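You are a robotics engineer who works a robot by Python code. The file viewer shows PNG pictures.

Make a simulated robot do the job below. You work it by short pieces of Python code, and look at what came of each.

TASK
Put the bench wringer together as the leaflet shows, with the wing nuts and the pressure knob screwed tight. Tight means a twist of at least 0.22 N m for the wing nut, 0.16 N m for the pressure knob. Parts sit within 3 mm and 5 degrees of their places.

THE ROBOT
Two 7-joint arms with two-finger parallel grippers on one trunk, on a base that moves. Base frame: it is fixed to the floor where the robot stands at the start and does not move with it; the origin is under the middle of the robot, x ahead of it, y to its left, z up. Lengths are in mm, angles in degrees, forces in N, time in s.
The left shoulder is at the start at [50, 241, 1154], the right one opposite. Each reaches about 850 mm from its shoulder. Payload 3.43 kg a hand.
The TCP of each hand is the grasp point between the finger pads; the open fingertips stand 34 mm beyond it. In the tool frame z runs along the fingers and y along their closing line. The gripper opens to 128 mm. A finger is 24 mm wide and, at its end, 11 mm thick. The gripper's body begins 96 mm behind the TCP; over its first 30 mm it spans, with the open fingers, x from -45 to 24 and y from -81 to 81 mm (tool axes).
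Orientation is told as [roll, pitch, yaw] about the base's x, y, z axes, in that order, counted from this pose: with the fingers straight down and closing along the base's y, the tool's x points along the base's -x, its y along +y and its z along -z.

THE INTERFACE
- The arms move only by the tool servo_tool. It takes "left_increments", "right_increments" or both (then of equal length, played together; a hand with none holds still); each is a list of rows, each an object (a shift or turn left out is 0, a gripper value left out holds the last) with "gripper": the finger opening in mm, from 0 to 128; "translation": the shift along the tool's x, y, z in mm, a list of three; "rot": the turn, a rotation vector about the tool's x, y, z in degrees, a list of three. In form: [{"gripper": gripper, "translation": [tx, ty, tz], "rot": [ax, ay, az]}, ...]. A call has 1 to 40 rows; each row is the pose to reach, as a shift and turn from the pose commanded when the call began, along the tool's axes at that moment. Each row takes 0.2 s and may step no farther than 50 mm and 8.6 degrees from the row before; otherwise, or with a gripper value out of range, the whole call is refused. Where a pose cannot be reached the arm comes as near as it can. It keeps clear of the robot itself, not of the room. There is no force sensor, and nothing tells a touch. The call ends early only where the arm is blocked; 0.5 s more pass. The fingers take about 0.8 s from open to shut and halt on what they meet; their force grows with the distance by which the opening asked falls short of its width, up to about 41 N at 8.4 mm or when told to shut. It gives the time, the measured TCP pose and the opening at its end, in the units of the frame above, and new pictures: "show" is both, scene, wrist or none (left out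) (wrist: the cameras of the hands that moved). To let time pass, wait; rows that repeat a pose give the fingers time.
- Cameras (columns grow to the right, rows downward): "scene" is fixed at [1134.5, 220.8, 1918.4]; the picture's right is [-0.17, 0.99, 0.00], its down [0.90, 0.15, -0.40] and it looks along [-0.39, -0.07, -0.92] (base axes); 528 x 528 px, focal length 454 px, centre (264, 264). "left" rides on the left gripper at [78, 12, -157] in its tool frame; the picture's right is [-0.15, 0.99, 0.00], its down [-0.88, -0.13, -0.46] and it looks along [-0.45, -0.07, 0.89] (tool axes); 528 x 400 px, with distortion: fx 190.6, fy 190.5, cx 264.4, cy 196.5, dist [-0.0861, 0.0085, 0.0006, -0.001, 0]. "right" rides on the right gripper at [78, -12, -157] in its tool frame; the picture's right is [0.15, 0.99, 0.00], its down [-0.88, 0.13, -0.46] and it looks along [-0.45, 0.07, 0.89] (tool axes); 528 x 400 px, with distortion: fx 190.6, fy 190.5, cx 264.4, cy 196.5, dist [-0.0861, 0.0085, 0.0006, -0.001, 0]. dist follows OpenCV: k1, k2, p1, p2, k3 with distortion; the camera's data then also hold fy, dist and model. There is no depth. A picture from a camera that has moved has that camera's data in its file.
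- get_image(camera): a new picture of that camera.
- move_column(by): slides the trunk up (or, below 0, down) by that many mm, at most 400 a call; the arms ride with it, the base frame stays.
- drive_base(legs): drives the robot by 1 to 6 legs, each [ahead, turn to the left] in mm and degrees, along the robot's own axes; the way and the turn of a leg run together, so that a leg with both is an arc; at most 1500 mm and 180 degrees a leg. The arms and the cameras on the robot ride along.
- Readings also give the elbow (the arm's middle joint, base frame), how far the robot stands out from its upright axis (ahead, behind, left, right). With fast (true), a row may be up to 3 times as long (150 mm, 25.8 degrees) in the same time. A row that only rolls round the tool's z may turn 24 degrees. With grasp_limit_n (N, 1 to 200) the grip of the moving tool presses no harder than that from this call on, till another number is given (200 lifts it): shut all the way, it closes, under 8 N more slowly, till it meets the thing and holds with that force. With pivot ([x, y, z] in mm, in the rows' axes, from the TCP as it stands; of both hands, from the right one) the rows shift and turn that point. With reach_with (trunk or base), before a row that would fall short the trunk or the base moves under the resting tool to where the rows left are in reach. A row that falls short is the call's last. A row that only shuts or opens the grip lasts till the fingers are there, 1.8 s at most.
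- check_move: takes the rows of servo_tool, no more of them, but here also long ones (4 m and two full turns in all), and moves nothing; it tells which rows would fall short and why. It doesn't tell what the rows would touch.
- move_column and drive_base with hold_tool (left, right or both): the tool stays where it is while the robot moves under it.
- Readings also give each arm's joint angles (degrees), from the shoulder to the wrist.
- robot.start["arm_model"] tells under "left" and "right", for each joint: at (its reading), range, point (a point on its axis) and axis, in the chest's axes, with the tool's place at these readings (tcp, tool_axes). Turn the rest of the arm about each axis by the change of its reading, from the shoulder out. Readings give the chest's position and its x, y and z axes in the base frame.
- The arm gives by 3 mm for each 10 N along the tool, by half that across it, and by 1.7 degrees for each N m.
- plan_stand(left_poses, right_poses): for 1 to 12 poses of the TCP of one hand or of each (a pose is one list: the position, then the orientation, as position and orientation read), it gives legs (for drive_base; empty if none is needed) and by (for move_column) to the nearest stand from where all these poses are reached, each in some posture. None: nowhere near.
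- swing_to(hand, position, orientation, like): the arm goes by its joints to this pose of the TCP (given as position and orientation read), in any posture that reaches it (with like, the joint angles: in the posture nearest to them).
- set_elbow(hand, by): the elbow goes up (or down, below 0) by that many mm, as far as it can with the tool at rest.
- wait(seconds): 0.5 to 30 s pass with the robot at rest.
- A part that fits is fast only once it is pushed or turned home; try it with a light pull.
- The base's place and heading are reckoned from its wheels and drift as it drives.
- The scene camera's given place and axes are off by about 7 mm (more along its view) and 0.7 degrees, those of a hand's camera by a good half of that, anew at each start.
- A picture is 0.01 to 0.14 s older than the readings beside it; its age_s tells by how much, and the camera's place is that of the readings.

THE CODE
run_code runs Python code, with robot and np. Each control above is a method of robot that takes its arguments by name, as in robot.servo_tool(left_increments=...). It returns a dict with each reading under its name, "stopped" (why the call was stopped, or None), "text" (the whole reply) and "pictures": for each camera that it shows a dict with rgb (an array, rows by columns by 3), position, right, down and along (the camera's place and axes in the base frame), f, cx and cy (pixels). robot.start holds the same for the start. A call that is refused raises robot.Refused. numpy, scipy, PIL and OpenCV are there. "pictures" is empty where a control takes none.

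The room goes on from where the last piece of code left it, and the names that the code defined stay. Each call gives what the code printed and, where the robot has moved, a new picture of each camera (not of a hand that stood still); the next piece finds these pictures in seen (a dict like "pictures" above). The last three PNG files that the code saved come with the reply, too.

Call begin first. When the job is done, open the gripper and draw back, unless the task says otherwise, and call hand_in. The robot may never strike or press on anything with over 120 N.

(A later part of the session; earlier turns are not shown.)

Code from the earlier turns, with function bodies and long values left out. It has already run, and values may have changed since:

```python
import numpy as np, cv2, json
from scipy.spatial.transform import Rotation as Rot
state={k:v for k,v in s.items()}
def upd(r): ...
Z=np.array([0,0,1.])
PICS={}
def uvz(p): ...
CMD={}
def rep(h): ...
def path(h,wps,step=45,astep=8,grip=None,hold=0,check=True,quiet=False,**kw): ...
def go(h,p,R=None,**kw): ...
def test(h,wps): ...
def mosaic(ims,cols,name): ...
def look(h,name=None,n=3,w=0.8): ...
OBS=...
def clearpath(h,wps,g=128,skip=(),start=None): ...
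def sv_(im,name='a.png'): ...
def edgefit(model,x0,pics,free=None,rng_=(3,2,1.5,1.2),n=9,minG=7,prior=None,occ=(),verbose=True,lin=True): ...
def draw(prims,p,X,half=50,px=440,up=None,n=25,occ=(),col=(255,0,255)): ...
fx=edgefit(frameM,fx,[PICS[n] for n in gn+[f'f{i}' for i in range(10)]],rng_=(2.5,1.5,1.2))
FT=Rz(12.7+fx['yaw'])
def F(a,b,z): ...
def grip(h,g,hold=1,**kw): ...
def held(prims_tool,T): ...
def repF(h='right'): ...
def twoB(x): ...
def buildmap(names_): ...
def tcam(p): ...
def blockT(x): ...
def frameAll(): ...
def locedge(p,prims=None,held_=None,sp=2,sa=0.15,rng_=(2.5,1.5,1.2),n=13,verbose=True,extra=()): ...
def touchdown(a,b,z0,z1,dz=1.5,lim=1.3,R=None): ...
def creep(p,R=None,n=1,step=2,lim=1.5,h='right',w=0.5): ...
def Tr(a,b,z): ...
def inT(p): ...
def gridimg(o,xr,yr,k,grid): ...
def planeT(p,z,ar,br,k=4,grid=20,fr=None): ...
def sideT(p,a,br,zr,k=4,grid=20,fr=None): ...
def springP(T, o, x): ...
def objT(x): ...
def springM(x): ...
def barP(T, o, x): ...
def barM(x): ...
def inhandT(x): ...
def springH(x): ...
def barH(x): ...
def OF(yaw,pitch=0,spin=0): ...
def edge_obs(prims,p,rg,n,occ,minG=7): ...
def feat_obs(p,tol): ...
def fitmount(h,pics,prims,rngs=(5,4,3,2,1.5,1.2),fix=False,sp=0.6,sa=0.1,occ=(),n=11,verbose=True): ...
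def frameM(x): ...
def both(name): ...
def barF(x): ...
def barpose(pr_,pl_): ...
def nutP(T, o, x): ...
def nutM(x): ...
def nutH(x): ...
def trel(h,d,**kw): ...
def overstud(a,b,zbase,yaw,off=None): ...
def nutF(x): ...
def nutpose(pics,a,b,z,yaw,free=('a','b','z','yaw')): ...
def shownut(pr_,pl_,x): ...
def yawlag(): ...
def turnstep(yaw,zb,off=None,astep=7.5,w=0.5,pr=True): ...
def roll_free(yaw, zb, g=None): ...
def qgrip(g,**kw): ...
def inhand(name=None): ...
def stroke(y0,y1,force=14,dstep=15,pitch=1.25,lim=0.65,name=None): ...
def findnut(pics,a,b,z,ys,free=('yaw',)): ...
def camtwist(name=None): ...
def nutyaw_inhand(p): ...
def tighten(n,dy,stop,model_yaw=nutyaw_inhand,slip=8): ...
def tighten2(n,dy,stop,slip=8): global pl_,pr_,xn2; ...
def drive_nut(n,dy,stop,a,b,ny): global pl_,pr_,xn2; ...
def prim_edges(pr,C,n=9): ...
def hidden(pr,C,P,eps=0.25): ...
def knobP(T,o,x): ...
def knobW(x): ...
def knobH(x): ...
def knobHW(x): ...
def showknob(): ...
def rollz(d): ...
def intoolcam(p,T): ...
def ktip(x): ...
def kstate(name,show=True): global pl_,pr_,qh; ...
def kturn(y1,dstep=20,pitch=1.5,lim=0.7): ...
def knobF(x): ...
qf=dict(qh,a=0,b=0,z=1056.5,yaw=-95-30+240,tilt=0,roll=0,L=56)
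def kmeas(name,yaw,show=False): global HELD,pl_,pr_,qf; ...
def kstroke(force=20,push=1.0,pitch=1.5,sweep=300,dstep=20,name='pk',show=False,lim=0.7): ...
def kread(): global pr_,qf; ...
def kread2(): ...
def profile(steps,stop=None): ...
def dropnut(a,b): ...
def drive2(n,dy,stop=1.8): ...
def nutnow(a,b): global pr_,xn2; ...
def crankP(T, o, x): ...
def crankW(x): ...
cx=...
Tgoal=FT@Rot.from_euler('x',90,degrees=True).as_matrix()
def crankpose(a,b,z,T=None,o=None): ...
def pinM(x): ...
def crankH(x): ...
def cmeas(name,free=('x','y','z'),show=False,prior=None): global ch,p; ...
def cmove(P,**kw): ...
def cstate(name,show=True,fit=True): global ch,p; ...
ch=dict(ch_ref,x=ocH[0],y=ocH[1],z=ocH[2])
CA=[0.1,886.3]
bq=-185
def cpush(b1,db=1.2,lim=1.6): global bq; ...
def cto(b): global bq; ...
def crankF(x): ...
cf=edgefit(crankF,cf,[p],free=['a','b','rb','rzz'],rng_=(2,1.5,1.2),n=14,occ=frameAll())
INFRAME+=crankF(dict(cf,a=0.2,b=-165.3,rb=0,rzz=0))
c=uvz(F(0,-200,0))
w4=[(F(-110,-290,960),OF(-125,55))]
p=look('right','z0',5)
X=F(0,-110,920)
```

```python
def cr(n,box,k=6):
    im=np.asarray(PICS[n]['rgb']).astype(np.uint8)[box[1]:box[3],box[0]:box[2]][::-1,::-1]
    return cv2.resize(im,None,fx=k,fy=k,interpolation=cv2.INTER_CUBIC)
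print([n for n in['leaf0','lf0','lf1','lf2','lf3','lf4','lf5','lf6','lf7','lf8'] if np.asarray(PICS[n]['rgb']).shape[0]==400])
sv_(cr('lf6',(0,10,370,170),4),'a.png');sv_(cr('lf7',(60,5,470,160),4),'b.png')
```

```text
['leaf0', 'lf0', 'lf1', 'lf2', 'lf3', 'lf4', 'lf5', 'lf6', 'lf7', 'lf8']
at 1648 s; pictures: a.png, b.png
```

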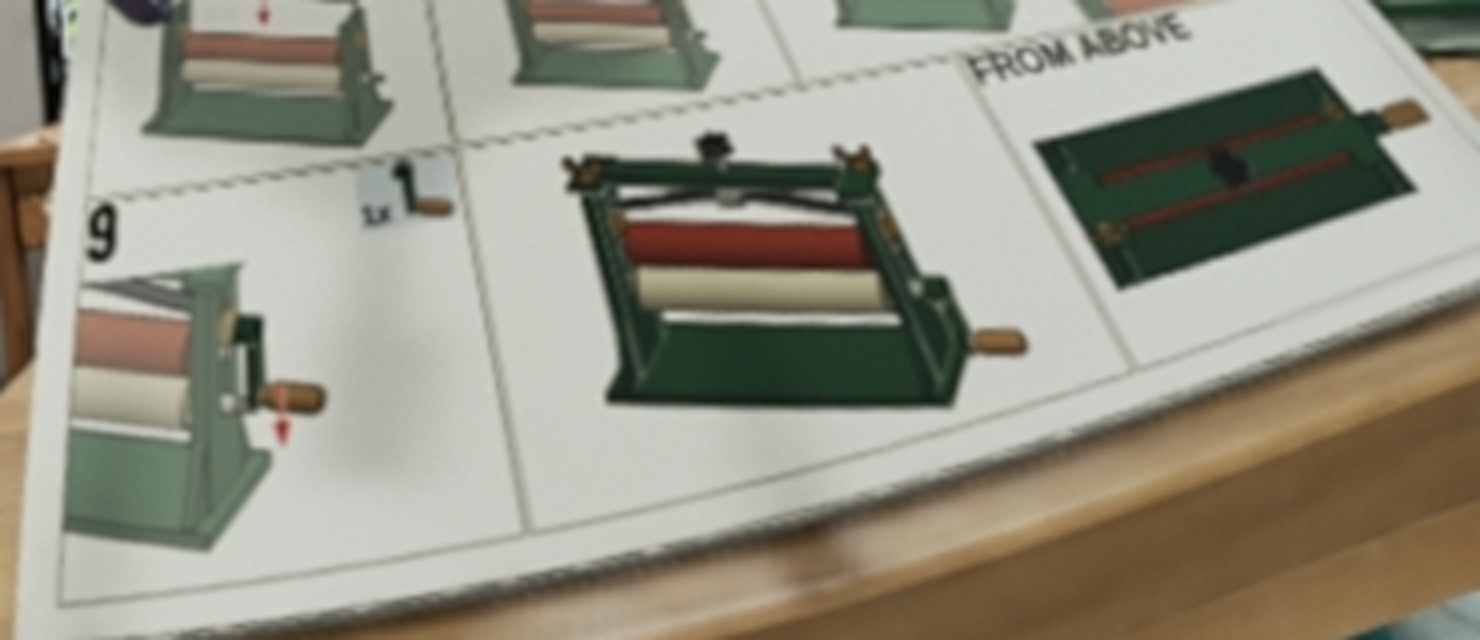

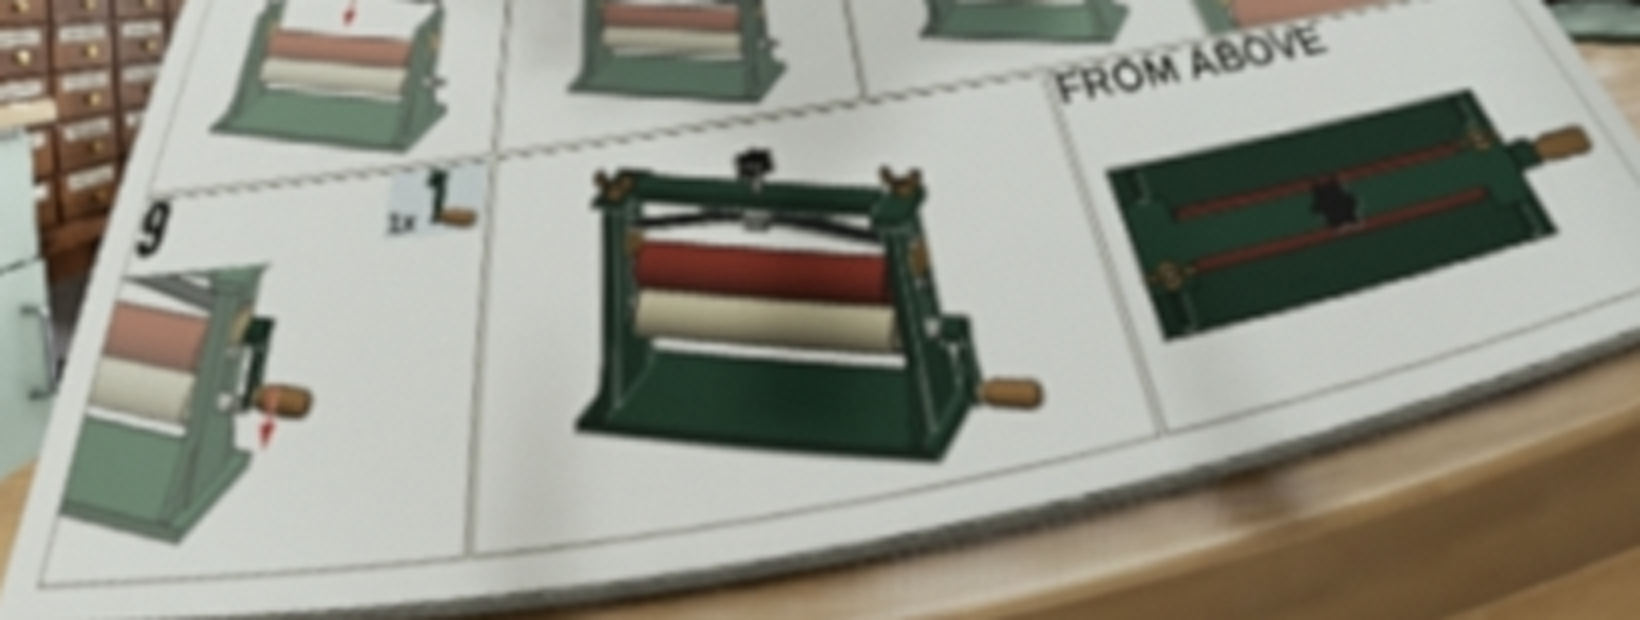

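```python
w5=[(F(-110,-270,1075),OF(-120,60))]
print(clearpath('right',w5,50),test('right',w5));path('right',w5,step=25)
wl=[(F(-10,390,1200),OF(-3,-70))];print(clearpath('left',wl,100),test('left',wl))
pl_=look('left','z1l',4);fitmount('left',[pl_],frameAll(),rngs=(2.5,1.5,1.2),fix=True,sp=1,sa=0.2)
xl=findnut([pl_],-19.8,144.8,1011.3,np.arange(16,46,2.),free=('yaw',))
path('left',wl);grip('left',90)
p=look('right','z1',5);fitmount('right',[p],frameAll(),rngs=(3,2,1.5,1.2),fix=True,sp=1.2,sa=0.2)
xr=findnut([p],20.1,-145,1011.3,np.arange(6,36,2.),free=('yaw',))
qz=edgefit(knobF,dict(qf,a=0,b=0.2),[p],free=['z','yaw'],rng_=(1.5,1),n=16)
X=F(0,-60,960);sv_(draw([],p,X,190,800),'a.png')
s0=np.asarray(PICS['S0']['rgb']).astype(np.uint8);s1=np.asarray(robot.get_image(camera='scene')['pictures']['scene']['rgb']).astype(np.uint8)
mosaic([cv2.resize(s[170:450],None,fx=2,fy=2,interpolation=cv2.INTER_CUBIC) for s in(s0,s1)],1,'b.png')
```

```text
[(73, 'crank')] every row is in reach
right uvz [ 821.3 -124.2 1071.7] ori [   0.4   59.7 -103.5] err [-0.2  1.7 -3.3] [-0.3 -0.1 -0.1] grip 50.3 j [-42, 51, 70, 102, 115, -80, 126]
[(47, 'lf2')] every row is in reach
TCP abz [12.6, 354.61, 1147.8] dev [0.6, -1.39, -0.2] [0.08, -0.17, -0.06] edges 336 feats 17
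n 160 med 0.36 yaw=29.52(0.22)
left uvz [ 880.9  538.7 1200.2] ori [ -0.1 -70.   13. ] err [ 0.1 -0.3  0.2] [-0.  -0.  -0.3] grip 0.1 j [120, 23, -124, 84, 48, -19, 79]
left uvz [ 880.9  539.5 1200.6] ori [  0.  -70.   12.9] err [0.1 0.5 0.6] [-0.   0.  -0.3] grip 90.0 j [120, 23, -124, 83, 48, -19, 79]
TCP abz [-111.21, -270.37, 1074.2] dev [-1.21, -0.37, -0.8] [-0.18, 0.05, -0.18] edges 1187 feats 34
n 148 med 0.37 yaw=19.79(0.96)
n 142 med 0.26 z=1050.81(0.15), yaw=115.32(1.45)
at 1654 s; pictures: scene, right, left, a.png, b.png
```

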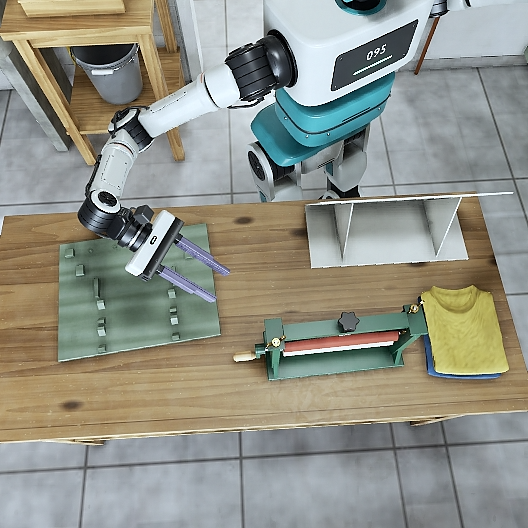

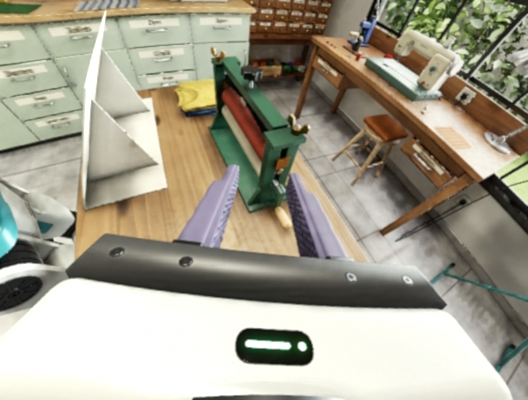

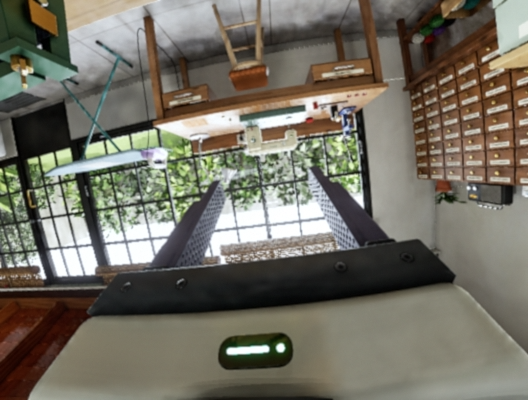

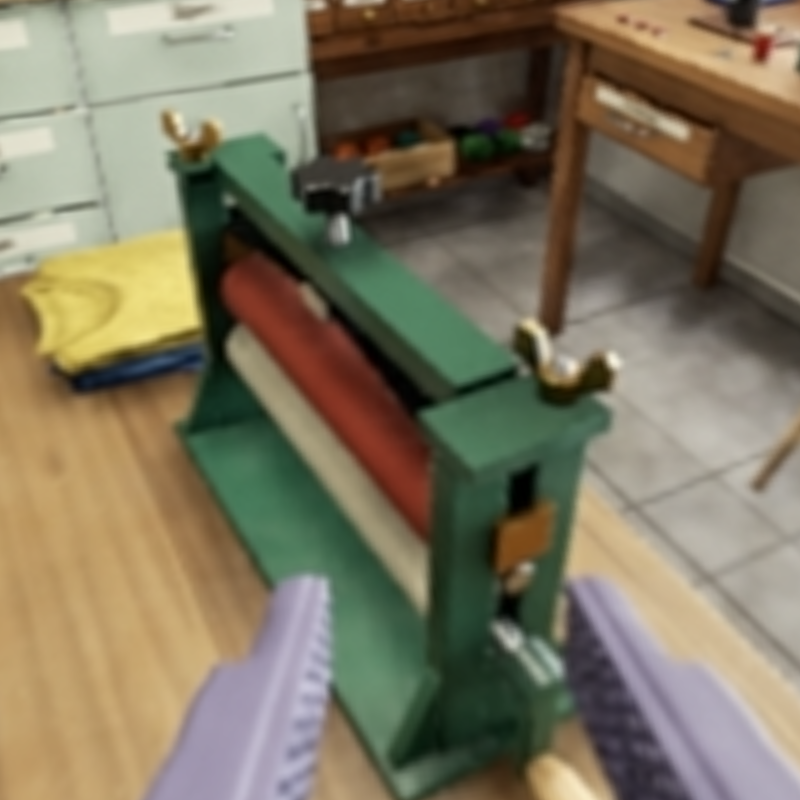

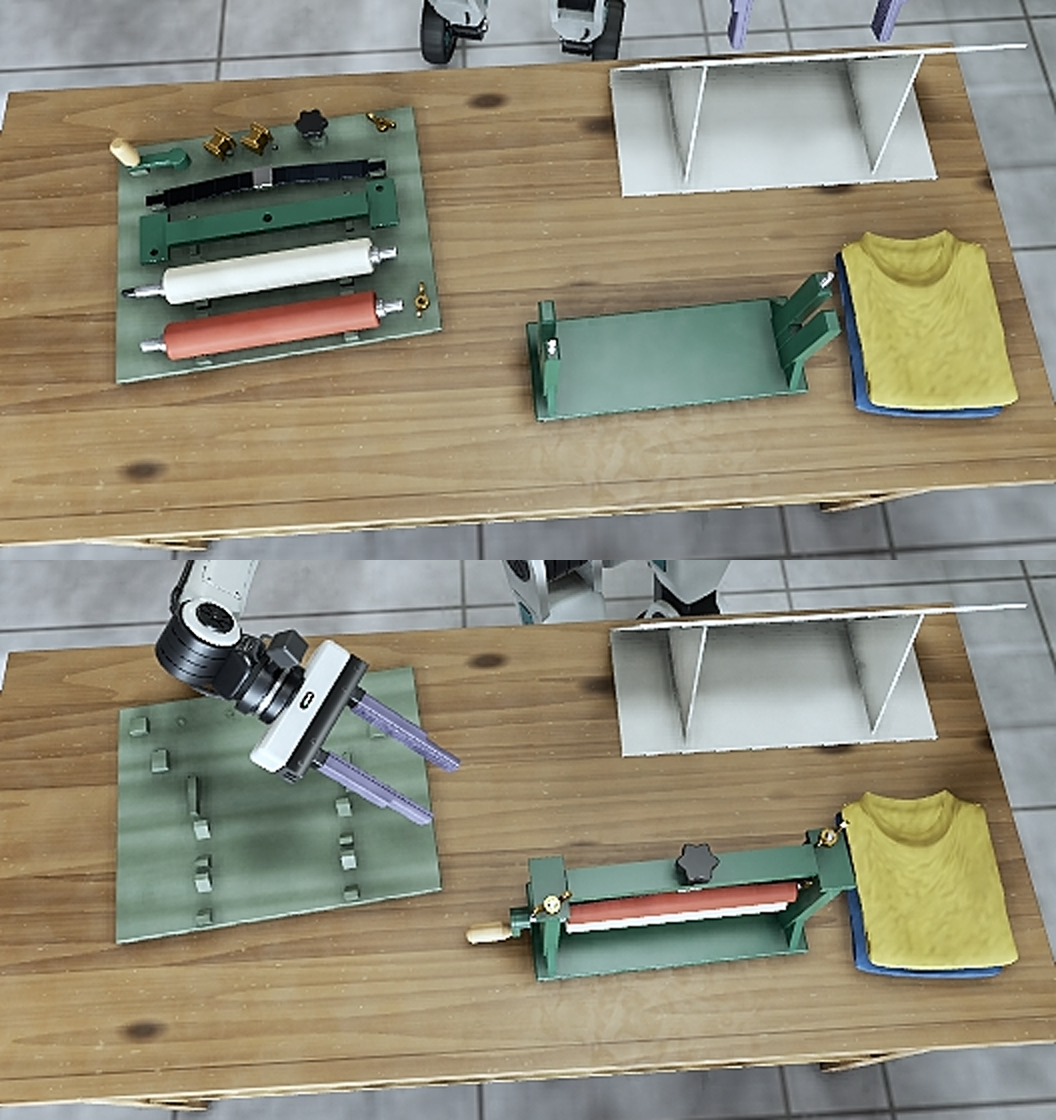

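```python
w6=[(CMD['right'][0]-CMD['right'][1][:,2]*70+Z*10,None)]
print(clearpath('right',w6,90),test('right',w6));path('right',w6,step=25,grip=90)
upd(robot.wait(seconds=3));rep('right');rep('left')
```

```text
[(100, 'bar')] every row is in reach
right uvz [ 792.2 -180.8 1116.6] ori [   0.3   59.9 -103.6] err [-2.2 -0.6 -3.4] [-0.1 -0.1 -0.1] grip 90.5 j [-43, 52, 83, 97, 118, -92, 126]
right uvz [ 792.4 -180.7 1116.5] ori [   0.4   59.8 -103.6] err [-2.1 -0.6 -3.5] [-0.2 -0.1 -0.2] grip 90.5 j [-43, 52, 83, 97, 118, -92, 126]
left uvz [ 880.9  539.5 1200.5] ori [  0.  -70.   12.9] err [0.1 0.5 0.5] [-0.   0.  -0.3] grip 90.0 j [120, 23, -124, 83, 48, -19, 79]
at 1658 s; pictures: scene, right
```

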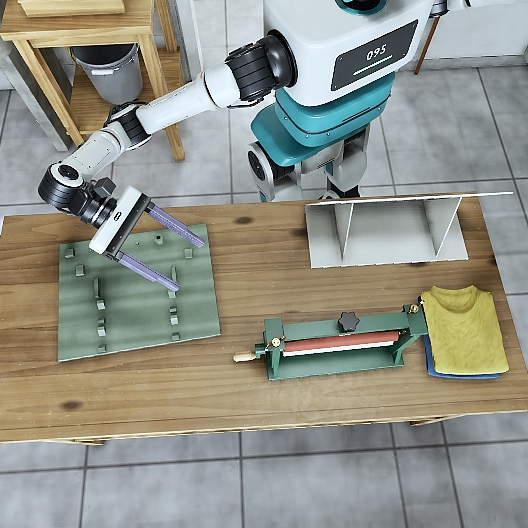

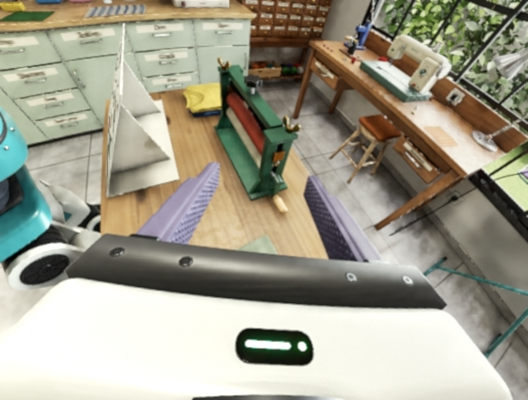

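Request:
hand_in()

```text
Handed in.
```

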